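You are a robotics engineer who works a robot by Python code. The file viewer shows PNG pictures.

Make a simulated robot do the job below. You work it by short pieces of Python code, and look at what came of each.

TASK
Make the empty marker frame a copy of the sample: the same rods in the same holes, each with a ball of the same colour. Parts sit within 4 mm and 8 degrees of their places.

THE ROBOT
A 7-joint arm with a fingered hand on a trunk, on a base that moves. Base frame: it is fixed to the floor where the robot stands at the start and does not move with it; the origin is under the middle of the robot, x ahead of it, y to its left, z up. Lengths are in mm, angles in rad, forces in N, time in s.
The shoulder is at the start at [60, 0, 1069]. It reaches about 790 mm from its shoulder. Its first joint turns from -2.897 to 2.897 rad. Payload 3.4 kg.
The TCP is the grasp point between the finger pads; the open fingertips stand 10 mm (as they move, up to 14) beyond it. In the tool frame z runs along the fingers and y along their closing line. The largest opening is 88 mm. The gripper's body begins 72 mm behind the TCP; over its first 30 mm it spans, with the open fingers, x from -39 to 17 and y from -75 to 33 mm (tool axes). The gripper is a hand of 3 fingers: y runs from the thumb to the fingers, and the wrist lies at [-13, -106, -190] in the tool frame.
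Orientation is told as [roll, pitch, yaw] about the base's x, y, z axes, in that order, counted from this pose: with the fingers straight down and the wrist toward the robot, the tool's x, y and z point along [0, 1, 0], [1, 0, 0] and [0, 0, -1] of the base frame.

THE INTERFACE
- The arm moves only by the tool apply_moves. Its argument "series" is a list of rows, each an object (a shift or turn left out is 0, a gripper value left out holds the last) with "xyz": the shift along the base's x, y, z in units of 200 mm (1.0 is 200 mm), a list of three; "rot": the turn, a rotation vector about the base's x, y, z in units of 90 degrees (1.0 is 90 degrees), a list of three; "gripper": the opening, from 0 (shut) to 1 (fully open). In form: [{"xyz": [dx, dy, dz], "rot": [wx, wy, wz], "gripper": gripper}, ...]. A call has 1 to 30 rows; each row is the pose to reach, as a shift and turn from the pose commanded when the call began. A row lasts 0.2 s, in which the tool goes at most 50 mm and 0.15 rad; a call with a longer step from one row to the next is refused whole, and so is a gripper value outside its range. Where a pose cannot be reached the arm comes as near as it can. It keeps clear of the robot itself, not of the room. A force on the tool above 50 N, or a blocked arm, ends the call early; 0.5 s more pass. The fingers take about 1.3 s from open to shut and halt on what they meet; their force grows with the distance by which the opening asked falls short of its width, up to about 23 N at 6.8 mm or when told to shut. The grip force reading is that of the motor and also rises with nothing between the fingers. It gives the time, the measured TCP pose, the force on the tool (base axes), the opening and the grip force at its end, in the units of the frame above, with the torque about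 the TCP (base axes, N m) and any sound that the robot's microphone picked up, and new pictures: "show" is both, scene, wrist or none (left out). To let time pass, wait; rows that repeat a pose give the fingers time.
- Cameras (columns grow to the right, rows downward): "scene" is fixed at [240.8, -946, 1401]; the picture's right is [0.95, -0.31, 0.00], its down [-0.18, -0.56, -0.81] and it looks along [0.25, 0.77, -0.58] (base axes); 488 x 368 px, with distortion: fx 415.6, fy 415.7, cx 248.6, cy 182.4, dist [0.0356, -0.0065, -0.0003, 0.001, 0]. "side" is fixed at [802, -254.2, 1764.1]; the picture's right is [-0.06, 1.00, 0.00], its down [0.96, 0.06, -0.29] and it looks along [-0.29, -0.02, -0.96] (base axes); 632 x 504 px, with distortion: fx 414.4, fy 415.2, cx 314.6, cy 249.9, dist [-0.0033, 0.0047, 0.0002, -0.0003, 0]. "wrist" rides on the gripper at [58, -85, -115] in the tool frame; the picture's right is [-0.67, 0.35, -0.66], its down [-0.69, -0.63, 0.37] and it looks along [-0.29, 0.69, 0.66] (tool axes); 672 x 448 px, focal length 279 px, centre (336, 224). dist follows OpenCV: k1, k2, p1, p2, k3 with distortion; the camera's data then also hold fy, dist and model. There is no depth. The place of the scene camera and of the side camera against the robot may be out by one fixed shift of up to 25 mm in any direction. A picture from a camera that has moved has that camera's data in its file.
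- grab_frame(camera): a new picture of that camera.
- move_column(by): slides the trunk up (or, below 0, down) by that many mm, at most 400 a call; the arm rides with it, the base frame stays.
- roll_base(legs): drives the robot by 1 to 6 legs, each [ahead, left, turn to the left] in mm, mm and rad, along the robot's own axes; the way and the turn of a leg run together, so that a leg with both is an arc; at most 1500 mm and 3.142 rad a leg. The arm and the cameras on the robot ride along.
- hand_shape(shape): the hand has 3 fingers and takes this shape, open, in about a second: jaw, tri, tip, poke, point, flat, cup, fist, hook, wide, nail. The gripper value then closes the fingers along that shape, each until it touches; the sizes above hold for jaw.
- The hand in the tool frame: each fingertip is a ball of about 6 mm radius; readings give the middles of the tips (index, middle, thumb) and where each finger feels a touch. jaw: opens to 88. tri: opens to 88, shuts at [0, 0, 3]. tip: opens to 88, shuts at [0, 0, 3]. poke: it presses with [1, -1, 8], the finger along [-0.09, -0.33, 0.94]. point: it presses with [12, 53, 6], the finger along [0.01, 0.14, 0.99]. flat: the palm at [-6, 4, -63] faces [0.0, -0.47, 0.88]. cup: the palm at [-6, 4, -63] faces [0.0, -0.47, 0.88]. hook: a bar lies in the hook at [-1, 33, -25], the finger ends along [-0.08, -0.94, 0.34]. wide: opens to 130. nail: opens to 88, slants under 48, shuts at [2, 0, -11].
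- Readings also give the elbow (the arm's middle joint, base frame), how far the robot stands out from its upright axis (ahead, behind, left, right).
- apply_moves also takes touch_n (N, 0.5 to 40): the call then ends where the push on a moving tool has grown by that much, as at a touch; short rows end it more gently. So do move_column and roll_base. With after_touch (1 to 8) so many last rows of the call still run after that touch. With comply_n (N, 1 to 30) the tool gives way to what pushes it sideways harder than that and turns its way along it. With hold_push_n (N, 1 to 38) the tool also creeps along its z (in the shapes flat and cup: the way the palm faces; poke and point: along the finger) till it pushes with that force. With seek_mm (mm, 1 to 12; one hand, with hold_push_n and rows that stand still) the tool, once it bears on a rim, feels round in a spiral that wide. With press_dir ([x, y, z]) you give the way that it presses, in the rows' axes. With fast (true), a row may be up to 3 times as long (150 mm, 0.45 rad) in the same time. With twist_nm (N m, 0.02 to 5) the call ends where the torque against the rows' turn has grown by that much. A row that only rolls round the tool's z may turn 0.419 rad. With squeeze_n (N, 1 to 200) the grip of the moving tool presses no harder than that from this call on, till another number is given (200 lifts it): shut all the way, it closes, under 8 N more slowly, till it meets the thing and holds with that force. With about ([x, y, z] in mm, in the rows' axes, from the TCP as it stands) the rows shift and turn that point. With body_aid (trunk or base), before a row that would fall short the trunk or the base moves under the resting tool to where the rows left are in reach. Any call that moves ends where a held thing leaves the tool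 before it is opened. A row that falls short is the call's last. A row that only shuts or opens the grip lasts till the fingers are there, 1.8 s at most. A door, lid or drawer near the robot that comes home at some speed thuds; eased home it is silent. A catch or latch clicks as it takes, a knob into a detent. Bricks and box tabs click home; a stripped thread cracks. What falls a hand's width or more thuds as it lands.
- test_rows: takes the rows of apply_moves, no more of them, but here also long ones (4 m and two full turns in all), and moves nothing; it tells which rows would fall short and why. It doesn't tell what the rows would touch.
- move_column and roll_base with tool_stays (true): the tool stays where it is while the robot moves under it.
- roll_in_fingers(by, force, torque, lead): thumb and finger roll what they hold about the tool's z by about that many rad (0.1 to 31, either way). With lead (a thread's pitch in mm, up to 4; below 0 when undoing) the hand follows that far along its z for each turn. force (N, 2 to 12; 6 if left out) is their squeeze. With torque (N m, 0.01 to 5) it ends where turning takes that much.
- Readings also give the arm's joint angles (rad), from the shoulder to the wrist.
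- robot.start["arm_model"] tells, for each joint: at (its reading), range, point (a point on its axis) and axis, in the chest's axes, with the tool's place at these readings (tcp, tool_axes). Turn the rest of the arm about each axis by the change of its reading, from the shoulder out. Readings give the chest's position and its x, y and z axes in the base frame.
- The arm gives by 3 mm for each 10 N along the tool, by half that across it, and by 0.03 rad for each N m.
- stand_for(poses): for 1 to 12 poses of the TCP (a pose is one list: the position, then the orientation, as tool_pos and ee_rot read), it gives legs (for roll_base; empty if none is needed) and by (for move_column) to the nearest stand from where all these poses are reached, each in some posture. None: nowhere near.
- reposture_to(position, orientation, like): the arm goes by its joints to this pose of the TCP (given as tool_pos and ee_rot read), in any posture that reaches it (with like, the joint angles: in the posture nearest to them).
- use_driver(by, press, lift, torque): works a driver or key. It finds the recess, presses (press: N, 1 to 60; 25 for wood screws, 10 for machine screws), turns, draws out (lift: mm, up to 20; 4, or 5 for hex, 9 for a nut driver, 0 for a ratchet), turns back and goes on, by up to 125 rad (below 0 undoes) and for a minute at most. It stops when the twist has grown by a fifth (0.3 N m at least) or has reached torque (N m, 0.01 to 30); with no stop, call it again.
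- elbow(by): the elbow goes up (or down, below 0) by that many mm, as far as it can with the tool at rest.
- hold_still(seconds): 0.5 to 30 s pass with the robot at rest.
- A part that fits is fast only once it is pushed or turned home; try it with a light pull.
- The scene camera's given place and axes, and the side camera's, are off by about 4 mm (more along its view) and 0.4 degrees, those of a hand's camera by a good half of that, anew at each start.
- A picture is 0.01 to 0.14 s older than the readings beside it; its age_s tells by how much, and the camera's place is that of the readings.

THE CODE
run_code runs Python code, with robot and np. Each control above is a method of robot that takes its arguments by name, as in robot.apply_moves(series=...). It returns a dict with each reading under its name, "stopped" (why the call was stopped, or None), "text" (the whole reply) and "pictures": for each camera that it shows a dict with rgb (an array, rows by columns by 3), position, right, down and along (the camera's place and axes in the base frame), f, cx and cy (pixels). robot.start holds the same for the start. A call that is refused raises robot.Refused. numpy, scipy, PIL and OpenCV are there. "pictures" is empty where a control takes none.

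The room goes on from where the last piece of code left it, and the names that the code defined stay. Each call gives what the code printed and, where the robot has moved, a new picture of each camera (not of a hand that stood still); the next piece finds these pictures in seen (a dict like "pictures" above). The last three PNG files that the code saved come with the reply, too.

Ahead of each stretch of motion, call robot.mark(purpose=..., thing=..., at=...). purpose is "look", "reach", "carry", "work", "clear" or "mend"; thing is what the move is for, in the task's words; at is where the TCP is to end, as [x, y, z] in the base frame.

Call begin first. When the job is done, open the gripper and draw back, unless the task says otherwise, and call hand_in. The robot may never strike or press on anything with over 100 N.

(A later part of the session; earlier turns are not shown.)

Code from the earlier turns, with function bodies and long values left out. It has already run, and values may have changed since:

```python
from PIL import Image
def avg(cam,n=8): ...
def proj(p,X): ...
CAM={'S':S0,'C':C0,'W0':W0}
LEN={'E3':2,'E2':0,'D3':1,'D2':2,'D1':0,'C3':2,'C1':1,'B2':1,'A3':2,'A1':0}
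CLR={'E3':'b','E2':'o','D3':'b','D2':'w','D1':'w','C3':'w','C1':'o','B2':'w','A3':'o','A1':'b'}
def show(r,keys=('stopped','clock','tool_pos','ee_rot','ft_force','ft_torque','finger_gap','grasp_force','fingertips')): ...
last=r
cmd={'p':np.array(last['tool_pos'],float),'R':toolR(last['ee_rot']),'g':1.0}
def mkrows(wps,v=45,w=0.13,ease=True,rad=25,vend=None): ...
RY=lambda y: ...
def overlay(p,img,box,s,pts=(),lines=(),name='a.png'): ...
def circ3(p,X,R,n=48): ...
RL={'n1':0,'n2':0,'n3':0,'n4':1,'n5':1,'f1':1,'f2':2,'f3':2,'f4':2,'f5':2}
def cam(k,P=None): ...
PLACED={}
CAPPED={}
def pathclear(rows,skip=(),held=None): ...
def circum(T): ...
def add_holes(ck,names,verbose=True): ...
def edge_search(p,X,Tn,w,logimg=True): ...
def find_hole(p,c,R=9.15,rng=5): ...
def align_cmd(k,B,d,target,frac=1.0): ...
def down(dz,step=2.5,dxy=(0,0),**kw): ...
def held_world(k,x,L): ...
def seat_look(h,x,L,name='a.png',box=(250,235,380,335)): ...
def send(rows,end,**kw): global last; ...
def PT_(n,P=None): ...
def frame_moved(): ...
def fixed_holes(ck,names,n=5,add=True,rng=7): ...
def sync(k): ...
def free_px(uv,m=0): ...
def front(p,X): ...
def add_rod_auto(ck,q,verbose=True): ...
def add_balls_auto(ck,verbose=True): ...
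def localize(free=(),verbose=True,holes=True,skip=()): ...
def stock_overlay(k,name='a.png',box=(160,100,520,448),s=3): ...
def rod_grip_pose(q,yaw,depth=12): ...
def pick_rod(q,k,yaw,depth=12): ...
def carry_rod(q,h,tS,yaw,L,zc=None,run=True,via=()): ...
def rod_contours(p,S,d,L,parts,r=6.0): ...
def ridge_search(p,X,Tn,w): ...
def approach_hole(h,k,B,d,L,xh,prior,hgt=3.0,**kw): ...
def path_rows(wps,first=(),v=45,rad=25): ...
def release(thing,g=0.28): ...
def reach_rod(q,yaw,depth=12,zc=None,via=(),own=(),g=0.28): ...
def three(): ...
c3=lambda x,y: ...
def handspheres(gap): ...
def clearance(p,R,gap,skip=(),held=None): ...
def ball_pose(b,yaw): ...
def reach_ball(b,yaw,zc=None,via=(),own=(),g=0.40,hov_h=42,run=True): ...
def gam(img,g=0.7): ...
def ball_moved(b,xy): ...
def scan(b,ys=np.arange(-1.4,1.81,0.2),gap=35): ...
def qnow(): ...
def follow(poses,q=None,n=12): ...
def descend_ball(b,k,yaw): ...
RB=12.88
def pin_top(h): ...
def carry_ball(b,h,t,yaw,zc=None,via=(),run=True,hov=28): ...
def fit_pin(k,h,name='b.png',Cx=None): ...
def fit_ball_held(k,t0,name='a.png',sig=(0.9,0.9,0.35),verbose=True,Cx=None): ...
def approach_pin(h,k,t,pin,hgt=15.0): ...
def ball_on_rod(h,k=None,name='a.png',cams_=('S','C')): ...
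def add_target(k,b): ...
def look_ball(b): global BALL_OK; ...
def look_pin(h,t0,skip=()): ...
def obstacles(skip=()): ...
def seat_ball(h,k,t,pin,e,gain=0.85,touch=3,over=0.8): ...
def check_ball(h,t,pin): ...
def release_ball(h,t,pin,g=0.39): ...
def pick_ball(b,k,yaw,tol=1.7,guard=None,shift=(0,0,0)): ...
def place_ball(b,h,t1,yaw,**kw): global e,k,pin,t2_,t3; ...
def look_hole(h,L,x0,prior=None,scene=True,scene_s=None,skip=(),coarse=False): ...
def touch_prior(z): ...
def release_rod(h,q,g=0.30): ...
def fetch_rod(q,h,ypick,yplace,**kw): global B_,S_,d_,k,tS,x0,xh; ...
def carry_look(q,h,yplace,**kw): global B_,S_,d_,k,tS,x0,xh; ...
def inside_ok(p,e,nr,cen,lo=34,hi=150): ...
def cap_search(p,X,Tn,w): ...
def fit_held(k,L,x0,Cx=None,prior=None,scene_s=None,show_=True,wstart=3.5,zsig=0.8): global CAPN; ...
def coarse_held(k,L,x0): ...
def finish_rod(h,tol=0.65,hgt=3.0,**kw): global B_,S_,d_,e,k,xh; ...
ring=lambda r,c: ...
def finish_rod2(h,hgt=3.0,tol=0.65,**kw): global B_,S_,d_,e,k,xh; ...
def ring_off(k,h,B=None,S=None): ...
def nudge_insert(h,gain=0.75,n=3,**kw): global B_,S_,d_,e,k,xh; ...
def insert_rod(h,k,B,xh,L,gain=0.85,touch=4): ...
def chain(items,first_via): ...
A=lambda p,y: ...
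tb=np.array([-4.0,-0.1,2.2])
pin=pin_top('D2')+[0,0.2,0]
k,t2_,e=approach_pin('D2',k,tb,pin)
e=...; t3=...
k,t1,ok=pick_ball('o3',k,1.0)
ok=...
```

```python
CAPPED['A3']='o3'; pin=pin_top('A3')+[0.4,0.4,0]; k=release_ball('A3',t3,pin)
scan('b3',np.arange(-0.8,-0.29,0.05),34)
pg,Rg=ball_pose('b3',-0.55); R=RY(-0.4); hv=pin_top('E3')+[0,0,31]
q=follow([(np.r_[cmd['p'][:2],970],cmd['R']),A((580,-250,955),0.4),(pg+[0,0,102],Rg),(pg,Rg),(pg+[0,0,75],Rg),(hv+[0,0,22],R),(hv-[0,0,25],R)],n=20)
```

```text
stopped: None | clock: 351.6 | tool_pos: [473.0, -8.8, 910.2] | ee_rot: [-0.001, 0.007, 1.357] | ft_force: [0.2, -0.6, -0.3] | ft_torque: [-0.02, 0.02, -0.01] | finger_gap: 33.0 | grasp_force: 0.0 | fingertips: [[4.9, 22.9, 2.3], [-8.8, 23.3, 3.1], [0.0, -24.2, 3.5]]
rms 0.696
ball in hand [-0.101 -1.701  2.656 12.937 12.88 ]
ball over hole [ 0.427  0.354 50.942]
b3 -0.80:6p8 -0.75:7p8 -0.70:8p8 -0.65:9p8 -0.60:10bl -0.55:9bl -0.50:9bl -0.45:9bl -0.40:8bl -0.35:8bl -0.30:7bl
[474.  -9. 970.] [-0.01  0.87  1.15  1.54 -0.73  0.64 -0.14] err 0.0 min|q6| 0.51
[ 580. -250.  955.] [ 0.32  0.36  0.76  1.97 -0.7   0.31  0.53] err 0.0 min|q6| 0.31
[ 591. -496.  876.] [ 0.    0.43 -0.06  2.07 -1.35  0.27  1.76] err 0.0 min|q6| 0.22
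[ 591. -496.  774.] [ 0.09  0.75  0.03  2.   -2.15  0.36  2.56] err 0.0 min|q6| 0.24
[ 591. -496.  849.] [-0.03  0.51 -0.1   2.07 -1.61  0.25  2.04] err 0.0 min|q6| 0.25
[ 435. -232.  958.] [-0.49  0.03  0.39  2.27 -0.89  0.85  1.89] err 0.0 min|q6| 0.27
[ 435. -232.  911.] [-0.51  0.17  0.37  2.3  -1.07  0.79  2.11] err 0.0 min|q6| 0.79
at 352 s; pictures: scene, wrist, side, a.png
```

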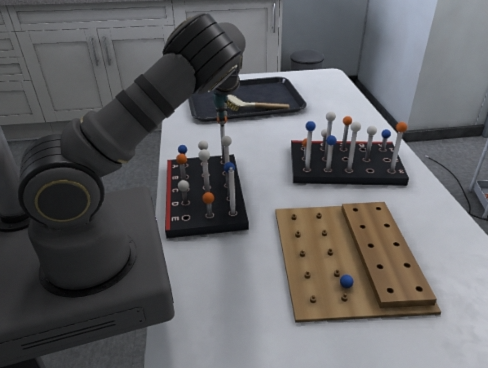

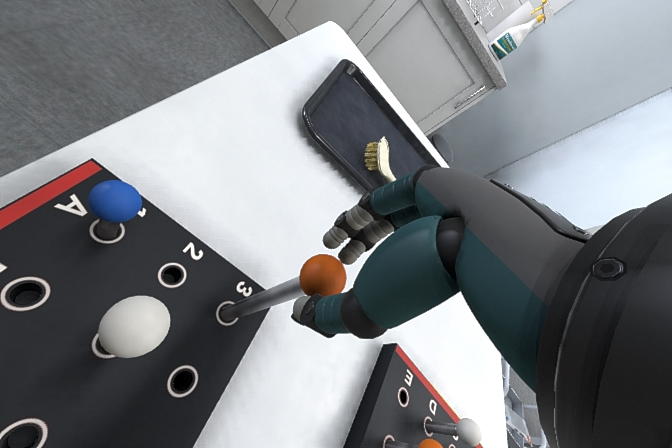

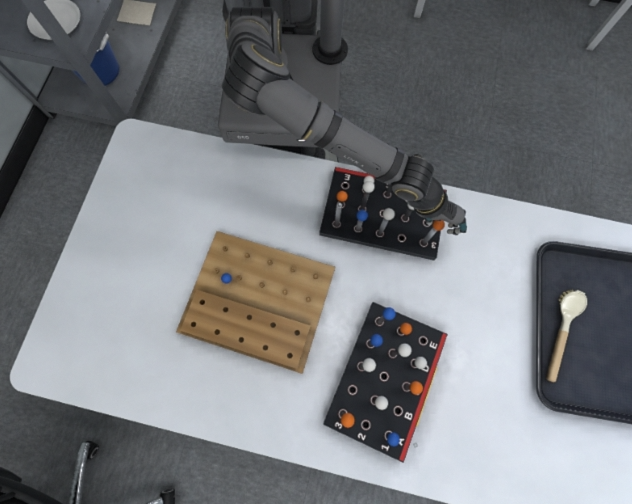

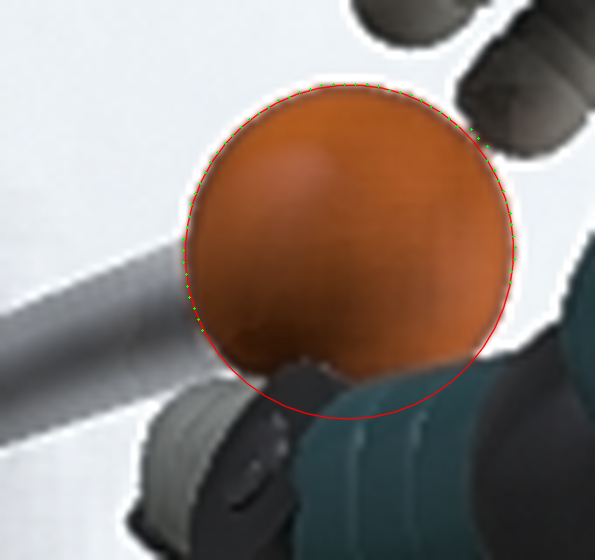

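```python
k=reach_ball('b3',-0.57,own=['A3','A3ball'],zc=970,via=[((580,-250,958),0.4)],g=0.39); print(last['joint angles'],last['elbow'])
pw=cam(k); uv=proj(pw,[PT_('b3')])[0]
overlay(pw,gam(avg('wrist',4)['rgb'],0.6),(uv[0]-35,uv[1]-35,uv[0]+35,uv[1]+35),10,[],[],'a.png')
```

```text
19 [(29.2, 'b3'), (37.9, 'block'), (40.1, 'p8'), (46.9, 'p9')] every row is in reach
stopped: None | clock: 355.9 | tool_pos: [591.2, -496.2, 815.2] | ee_rot: [-0.002, -0.008, -0.57] | ft_force: [-0.1, -0.1, -0.2] | ft_torque: [0.0, -0.01, 0.02] | finger_gap: 33.6 | grasp_force: 0.0 | fingertips: [[4.9, 22.9, 2.3], [-8.8, 23.3, 3.1], [0.0, -24.2, 3.5]]
rms 0.395
W165 off [ 0.79 -0.25  0.24] [-0.006 -0.006 -0.003] d [0. 0. 0.]
target [-0.752 -1.593] 12.87 0.9
rms 0.396
ball in tool [ 0.323 -0.227 44.912] True
[-0.009, 0.618, -0.066, 2.042, -1.887, 0.297, 2.354] [318.5, -432.4, 1264.8]
at 356 s; pictures: scene, wrist, side, b.png, a.png
```

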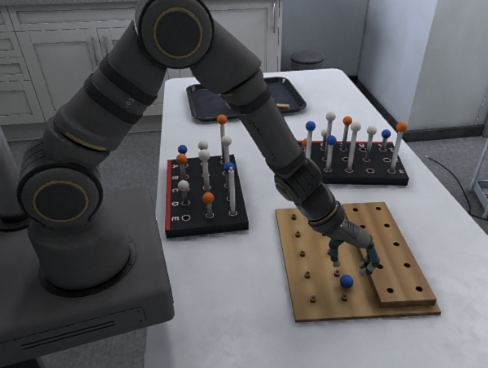

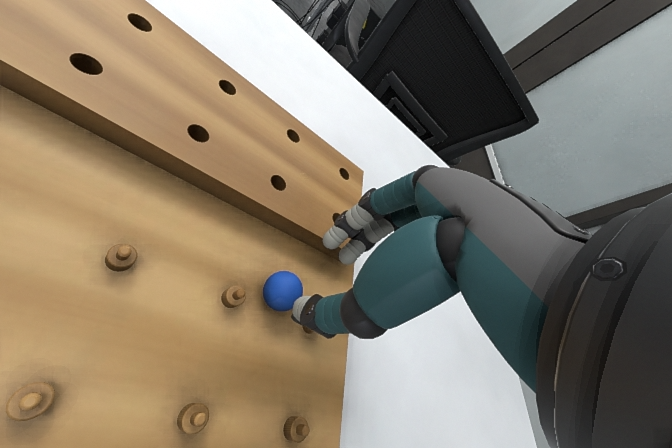

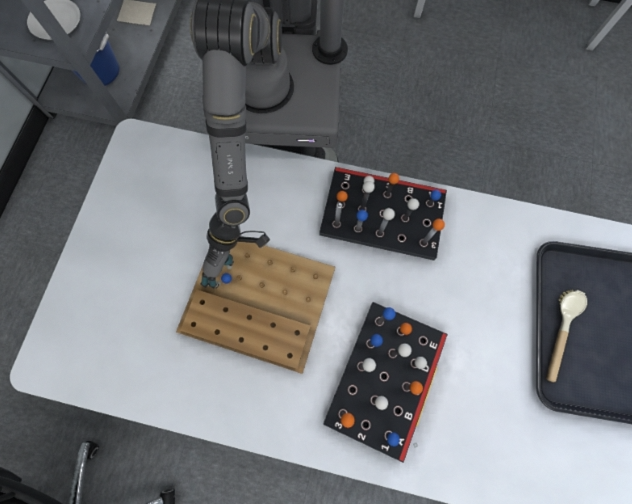

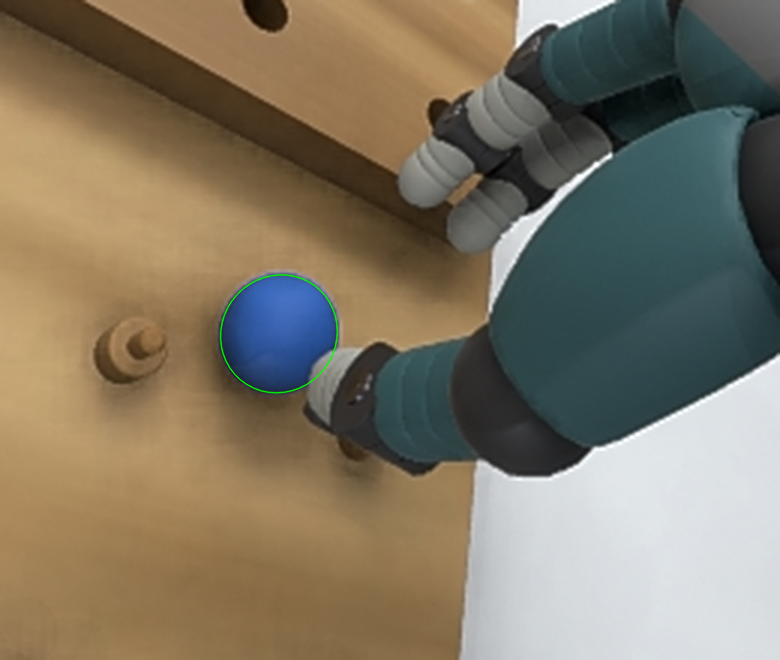

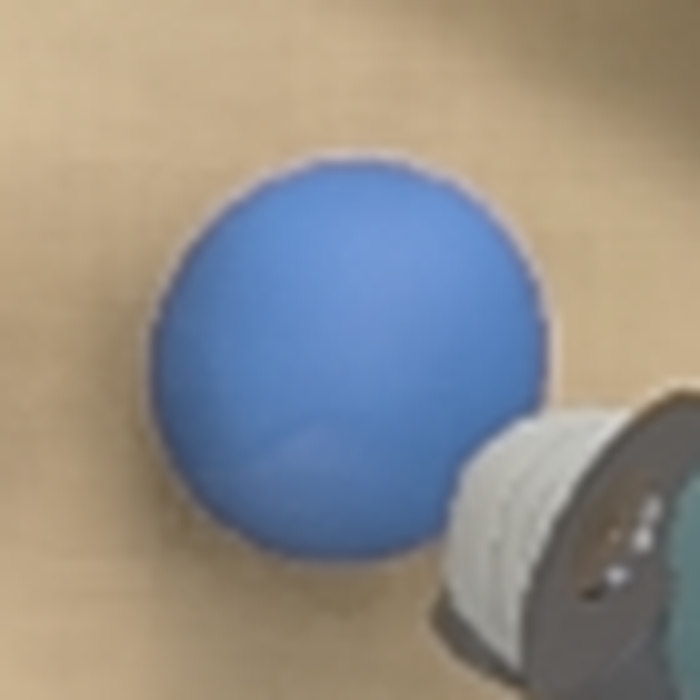

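```python
k,t1,ok=pick_ball('b3',k,-0.57,guard=4); print(t1,ok)
if ok:
    sync(k); ok=carry_ball('b3','E3',t1,-0.35,via=[((520,-380,945),-0.45)],zc=958)
    if ok:
        print(three(),last['joint angles']); k,t2_,pin=look_pin('E3',t1); Image.open('a.png').save('c.png'); t2_=fit_ball_held(k,t2_,'b.png')
```

```text
stopped: None | clock: 358.3 | tool_pos: [590.8, -496.2, 774.0] | ee_rot: [0.003, 0.003, -0.571] | ft_force: [0.1, 0.0, 0.4] | ft_torque: [0.03, 0.01, -0.01] | finger_gap: 33.6 | grasp_force: 0.1 | fingertips: [[4.9, 22.9, 2.3], [-8.8, 23.3, 3.1], [0.0, -24.2, 3.5]]
rms 0.723
W166 off [-0.66 -0.45  0.06] [ 0.004  0.    -0.003] d [0. 0. 0.]
ball in hand [-0.075  0.615  2.644 12.888 12.88 ]
ball in tool [-0.075  0.615  2.644]
stopped: None | clock: 359.5 | tool_pos: [590.7, -496.4, 774.2] | ee_rot: [0.003, 0.003, -0.571] | ft_force: [-0.2, 0.3, 0.2] | ft_torque: [0.01, -0.01, -0.03] | finger_gap: 19.0 | grasp_force: 3.5 | fingertips: [[5.3, 16.3, 4.0], [-9.1, 14.7, 3.3], [0.3, -16.8, 2.8]]
[[4.3, 12.3, 3.6], [-7.5, 10.7, 3.3], [-0.2, -11.5, 2.9]]
rms 0.723
W167 off [-0.77 -0.66  0.26] [ 0.004  0.    -0.003] d [0. 0. 0.]
ball in hand [-0.229  0.596  2.632 12.899 12.88 ]
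[-0.229  0.596  2.632] True
13 [(11.7, 'p8'), (13.0, 'E3'), (14.7, 'p9'), (16.3, 'block')] [(13.0, 'E3'), (49.7, 'D2ball'), (59.4, 'D2'), (59.6, 'D3ball')] every row is in reach
stopped: None | clock: 362.7 | tool_pos: [434.5, -230.0, 935.8] | ee_rot: [-0.002, 0.0, -0.344] | ft_force: [0.2, -0.3, 0.6] | ft_torque: [-0.01, 0.01, 0.02] | finger_gap: 20.2 | grasp_force: 5.6 | fingertips: [[6.3, 14.6, 2.7], [-9.1, 14.7, 3.3], [0.8, -16.8, 2.8]]
[[4.6, 12.0, 4.2], [-7.1, 11.4, 3.6], [0.4, -12.7, 2.9]]
True [-0.447, 0.096, 0.428, 2.299, -1.0, 0.787, 1.962]
rms 0.699
ball in hand [ 0.078  0.377  2.68  12.863 12.88 ]
pin offset [ 0.129 -0.142 -0.045 -0.034]
W168 n 3 ball - pin [-0.524  1.722 28.071] off [-0.279  1.211  0.12 ] [-0.001  0.002  0.003]
ball in hand [ 0.079  0.376  2.683 12.862 12.88 ]
at 363 s; pictures: scene, wrist, side, a.png, c.png, b.png
```

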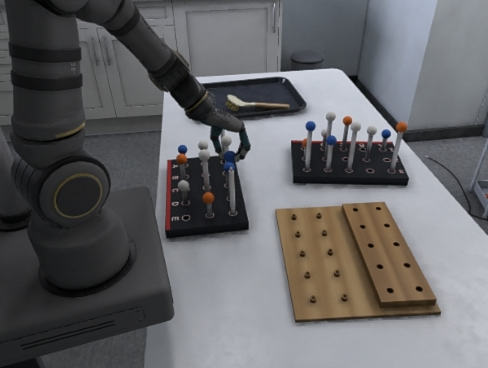

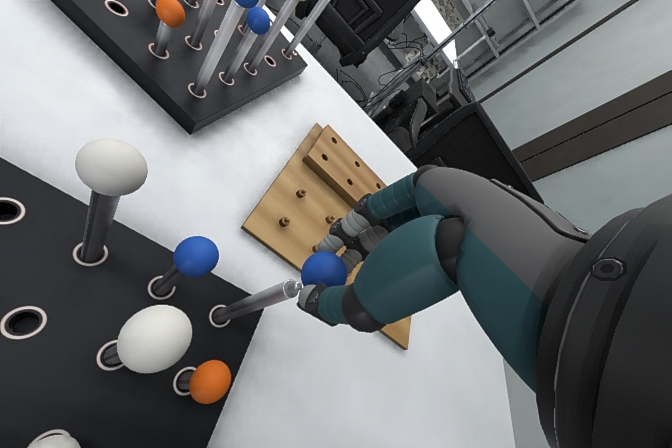

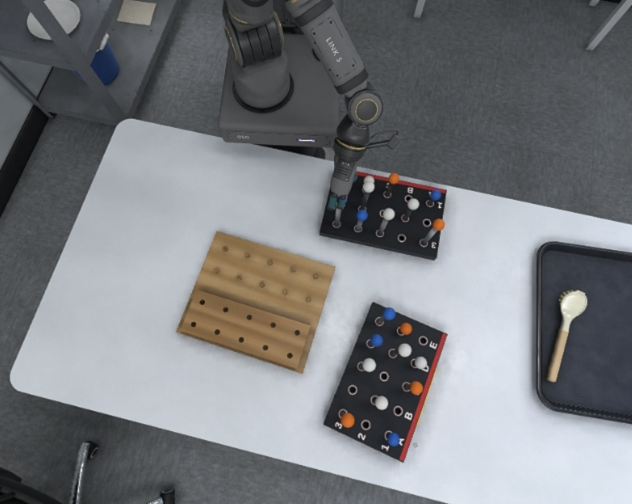

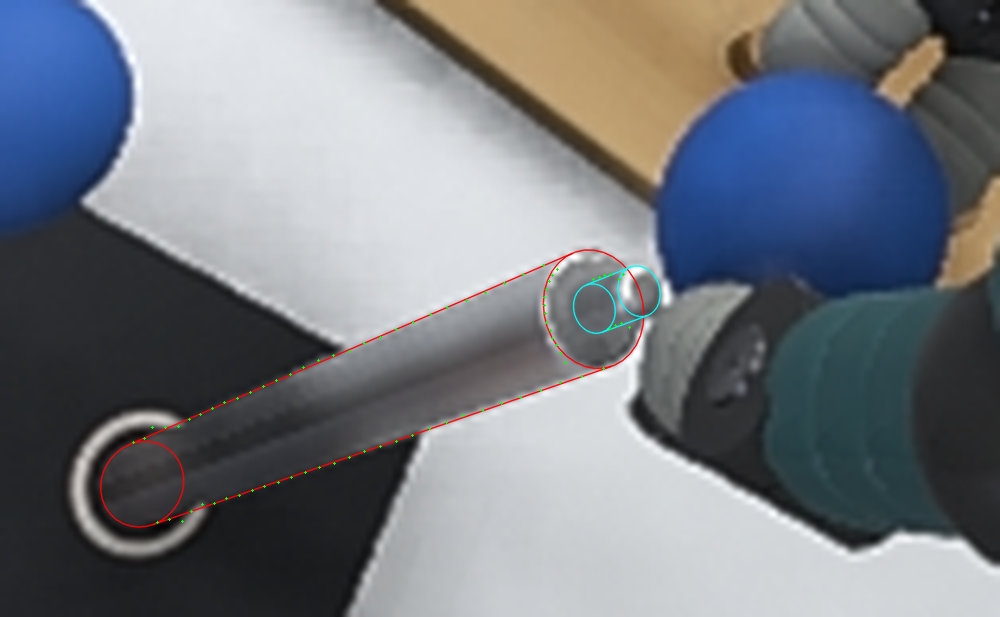

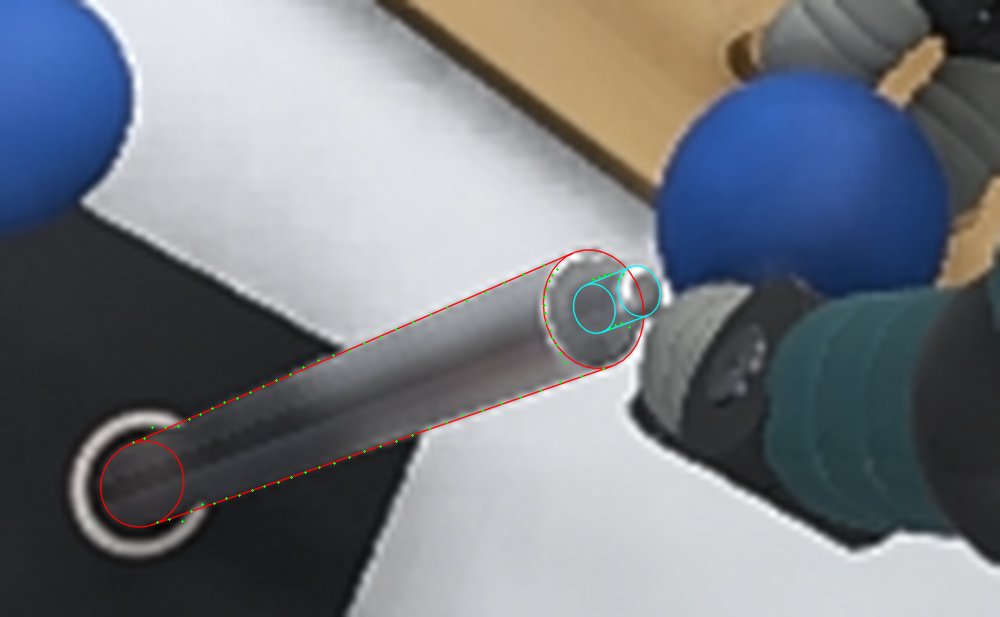

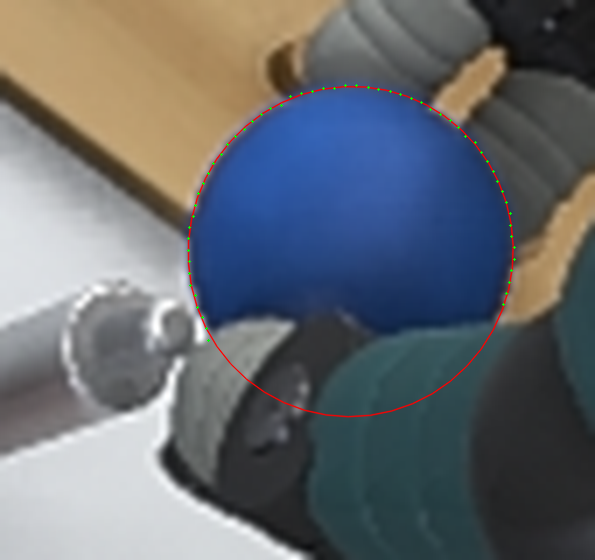

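```python
k,t2_,e=approach_pin('E3',k,t2_,pin)
if np.hypot(*e[:2])<1.9:
    k,t3,e=seat_ball('E3',k,t2_,pin,e,gain=0.7); print(e[2]<4.2)
```

```text
stopped: None | clock: 363.9 | tool_pos: [435.1, -233.2, 920.6] | ee_rot: [-0.002, 0.002, -0.346] | ft_force: [-0.5, -0.7, -0.5] | ft_torque: [-0.03, -0.01, 0.02] | finger_gap: 18.0 | grasp_force: 5.1 | fingertips: [[4.6, 14.9, 3.1], [-10.1, 15.6, 3.3], [0.1, -16.9, 2.9]]
rms 0.723
ball in hand [-0.016  0.187  2.706 12.819 12.88 ]
W169 ball - pin [ 0.576 -0.932 13.919] off [ 0.787 -0.909 -1.059]
stopped: None | clock: 365.9 | tool_pos: [435.4, -232.3, 909.9] | ee_rot: [0.0, 0.002, -0.346] | ft_force: [0.2, 0.2, 2.0] | ft_torque: [0.01, -0.02, 0.01] | finger_gap: 17.7 | grasp_force: 4.6 | fingertips: [[4.6, 14.9, 3.1], [-10.1, 15.6, 3.3], [0.1, -16.9, 2.9]]
[[3.5, 12.2, 3.9], [-6.2, 11.3, 3.6], [0.2, -13.1, 3.0]]
rms 0.723
ball in hand [-0.066  0.184  2.519 12.834 12.88 ]
W170 ball - pin [-0.178  0.167  3.109] (seated: 0,0,2.9) off [-0.331  0.489  0.822]
True
at 366 s; pictures: scene, wrist, side, b.png, a.png
```

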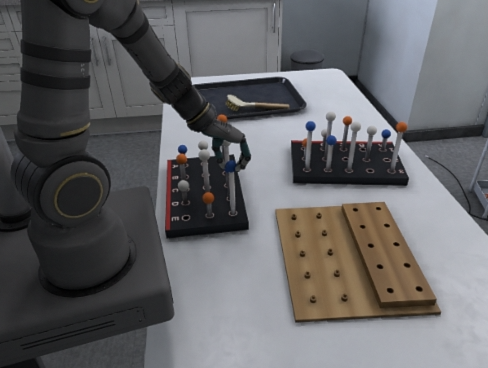

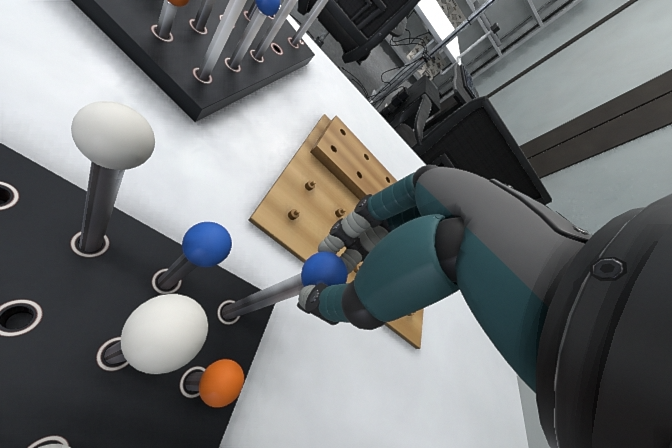

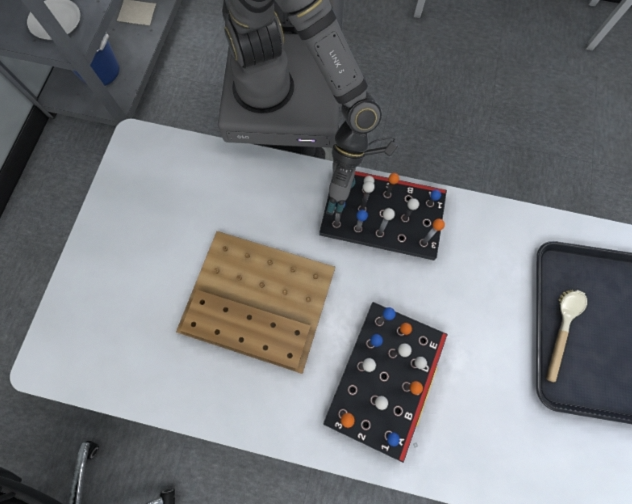

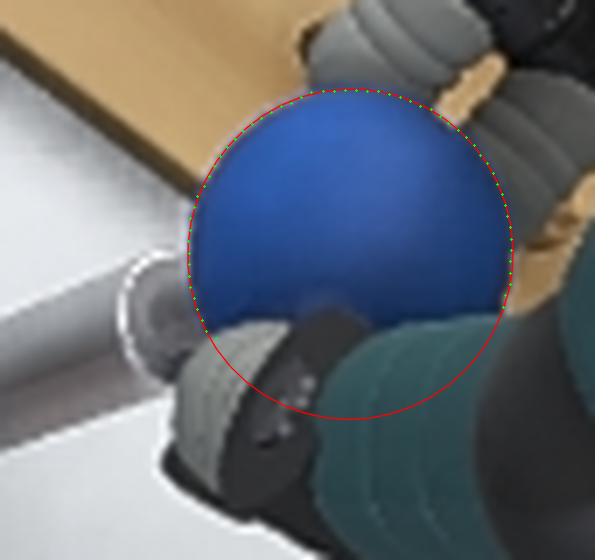

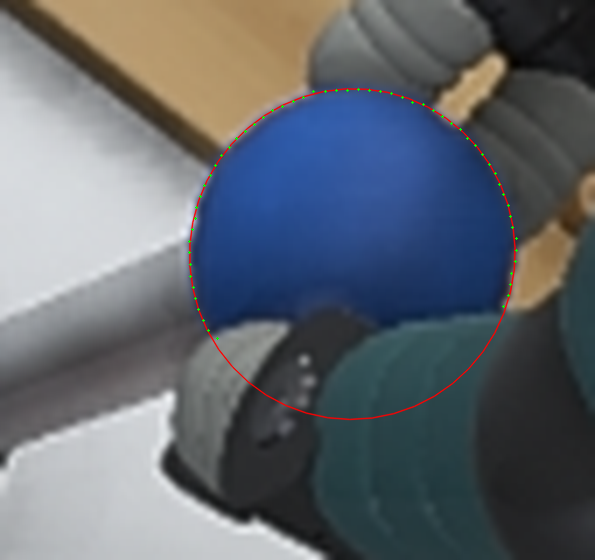

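```python
CAPPED['E3']='b3'; k=release_ball('E3',t3,pin)
if not last.get('touch'):
    tgt=np.array([500,-360,1070.])
    rows,end=mkrows([(np.r_[cmd['p'][:2],985],None,None),(tgt,RY(-0.35),1.0)],rad=[25])
    pc=pathclear(rows,['E3','E3ball']); t=robot.test_rows(series=rows)['text']; print(len(rows),pc,pathclear(rows[2:3]),t.split('\n')[0])
    if pc[0][0]>6 and 'every row is in reach' in t:
        robot.mark(purpose='clear',thing='marker frame',at=[float(v) for v in tgt]); r=send(rows,end); show(r)
```

```text
stopped: None | clock: 371.0 | tool_pos: [435.5, -231.3, 910.7] | ee_rot: [-0.002, 0.002, -0.346] | ft_force: [0.4, -0.1, 0.1] | ft_torque: [0.01, 0.03, 0.01] | finger_gap: 29.8 | grasp_force: 0.0 | fingertips: [[5.2, 23.7, 4.4], [-9.3, 22.6, 4.4], [0.0, -24.4, 3.1]]
rms 0.723
ball in hand [-0.491  0.23   2.145 12.893 12.88 ]
ball over hole [-0.15  -0.438 51.165]
7 [(38.9, 'D2ball'), (48.0, 'D2'), (52.6, 'D3ball'), (64.2, 'D3')] [(10.7, 'E3ball'), (23.3, 'E3'), (50.5, 'D2ball'), (59.9, 'D2')] every row is in reach
stopped: None | clock: 373.0 | tool_pos: [498.6, -360.4, 1069.7] | ee_rot: [0.0, 0.002, -0.344] | ft_force: [0.0, 0.9, 0.1] | ft_torque: [0.01, 0.0, 0.0] | finger_gap: 85.6 | grasp_force: 0.0 | fingertips: [[5.9, 48.7, 2.4], [-9.6, 49.5, 4.7], [0.2, -49.8, 1.3]]
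at 373 s; pictures: scene, wrist, side, a.png
```

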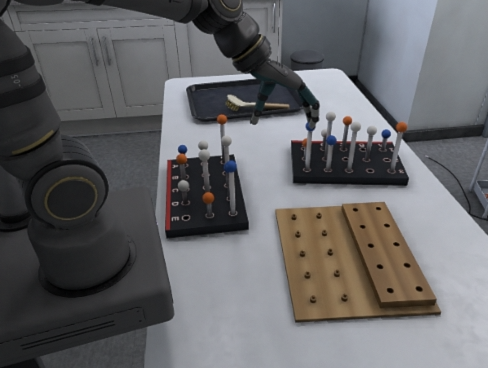

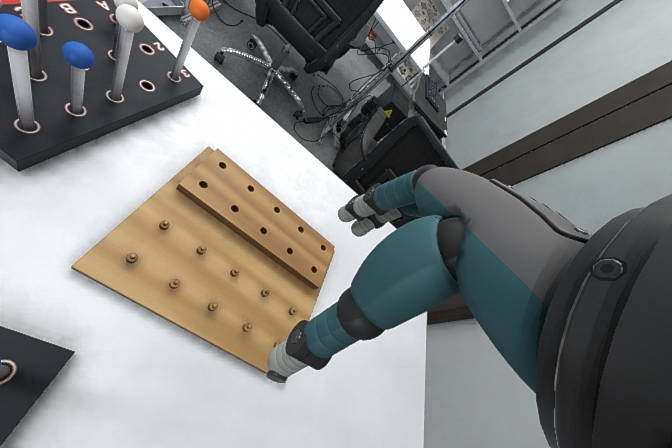

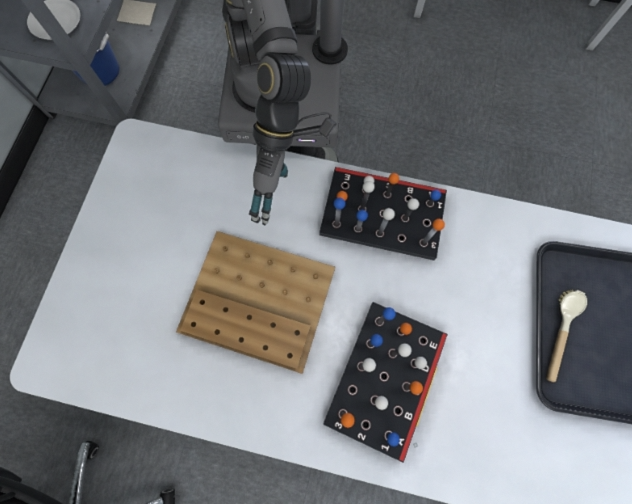

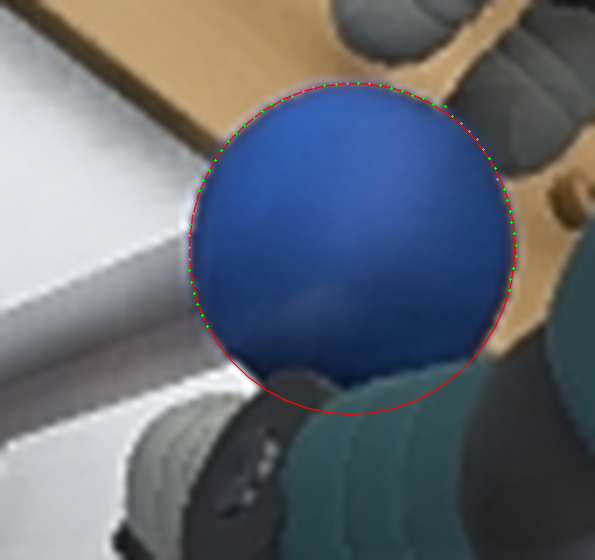

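```python
Cs=avg('scene',8); Sd=avg('side',8); print(list(CAM.keys())[:6])
pc=dict(cam('C')); pc['rgb']=Cs['rgb']
sk=[q for q in CAM if q[0]=='S'][0]; ps=dict(cam(sk)); ps['rgb']=Sd['rgb']
def marks(p):
    L=[]
    for h in LEN:
        L.append((circ3(p,PT_('h'+h)+[0,0,51.5+40*LEN[h]],RB),(0,255,0))); L.append((circ3(p,PT_('s'+h),RB),(255,255,0)))
    return L
overlay(pc,gam(pc['rgb'],0.8),(150,100,420,245),5,[],marks(pc),'a.png')
overlay(ps,gam(ps['rgb'],0.8),(305,160,465,470),4,[],marks(ps),'b.png')
# start against now
a=np.asarray(robot.start['pictures']['side']['rgb']).astype(np.uint8); b=np.clip(Sd['rgb'],0,255).astype(np.uint8)
Image.fromarray(np.hstack([a,b])).save('c.png')
print({h:(LEN[h],CLR[h],PLACED[h],RL[PLACED[h]],CAPPED[h]) for h in sorted(LEN)})
```

```text
['S', 'C', 'W0', 'W1', 'W2', 'W3']
{'A1': (0, 'b', 'n1', 0, 'b1'), 'A3': (2, 'o', 'f2', 2, 'o3'), 'B2': (1, 'w', 'n4', 1, 'w1'), 'C1': (1, 'o', 'n5', 1, 'o2'), 'C3': (2, 'w', 'f3', 2, 'w3'), 'D1': (0, 'w', 'n2', 0, 'w2'), 'D2': (2, 'w', 'f4', 2, 'w4'), 'D3': (1, 'b', 'f1', 1, 'b2'), 'E2': (0, 'o', 'n3', 0, 'o1'), 'E3': (2, 'b', 'f5', 2, 'b3')}
at 373 s; pictures: a.png, b.png, c.png
```

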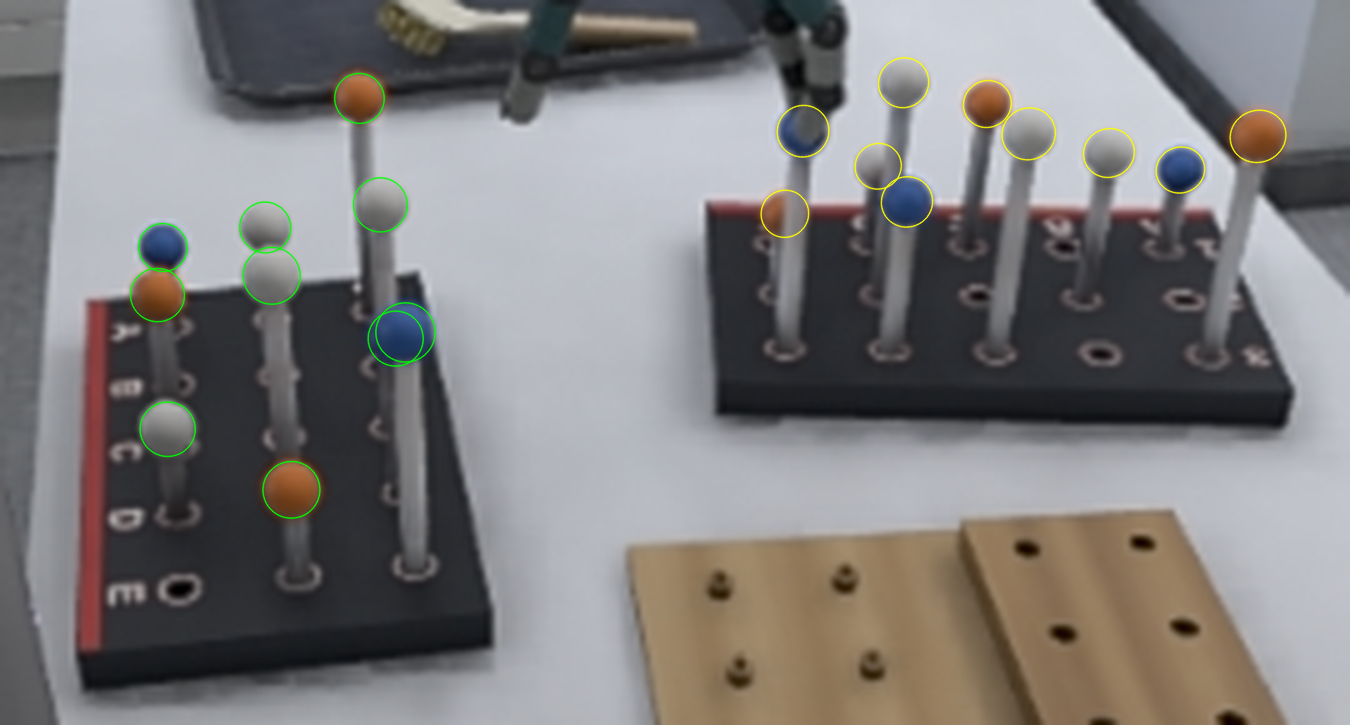

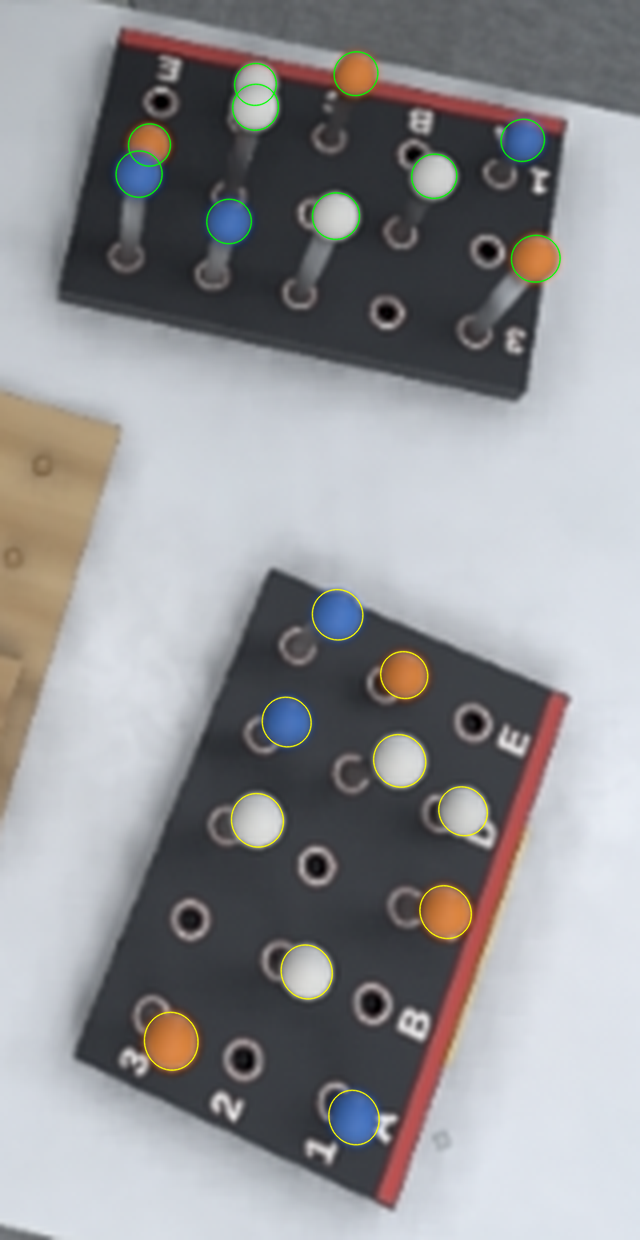

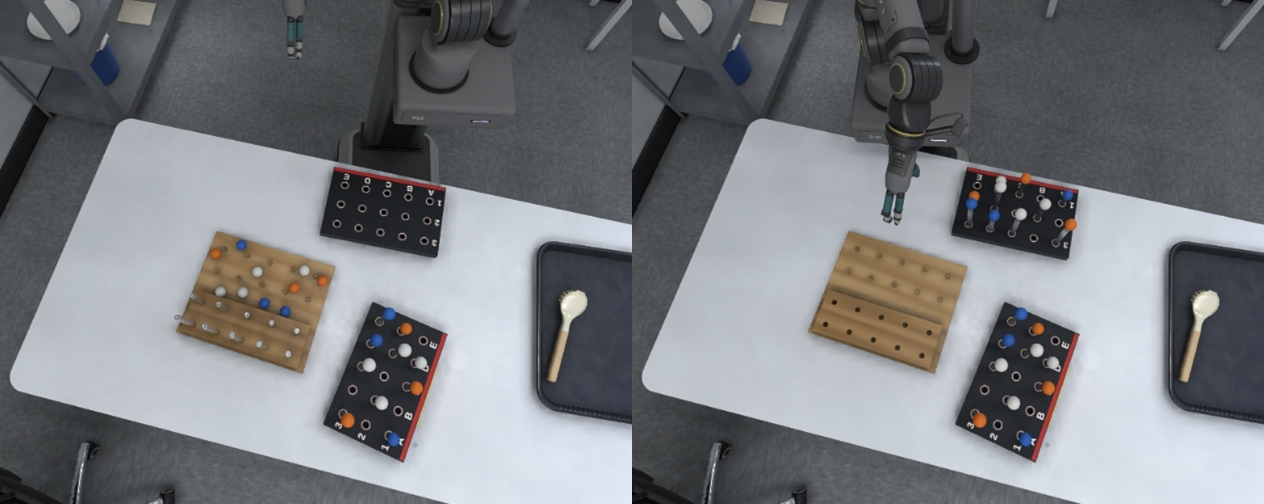

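Request:
hand_in()

```text
Handed in.
```

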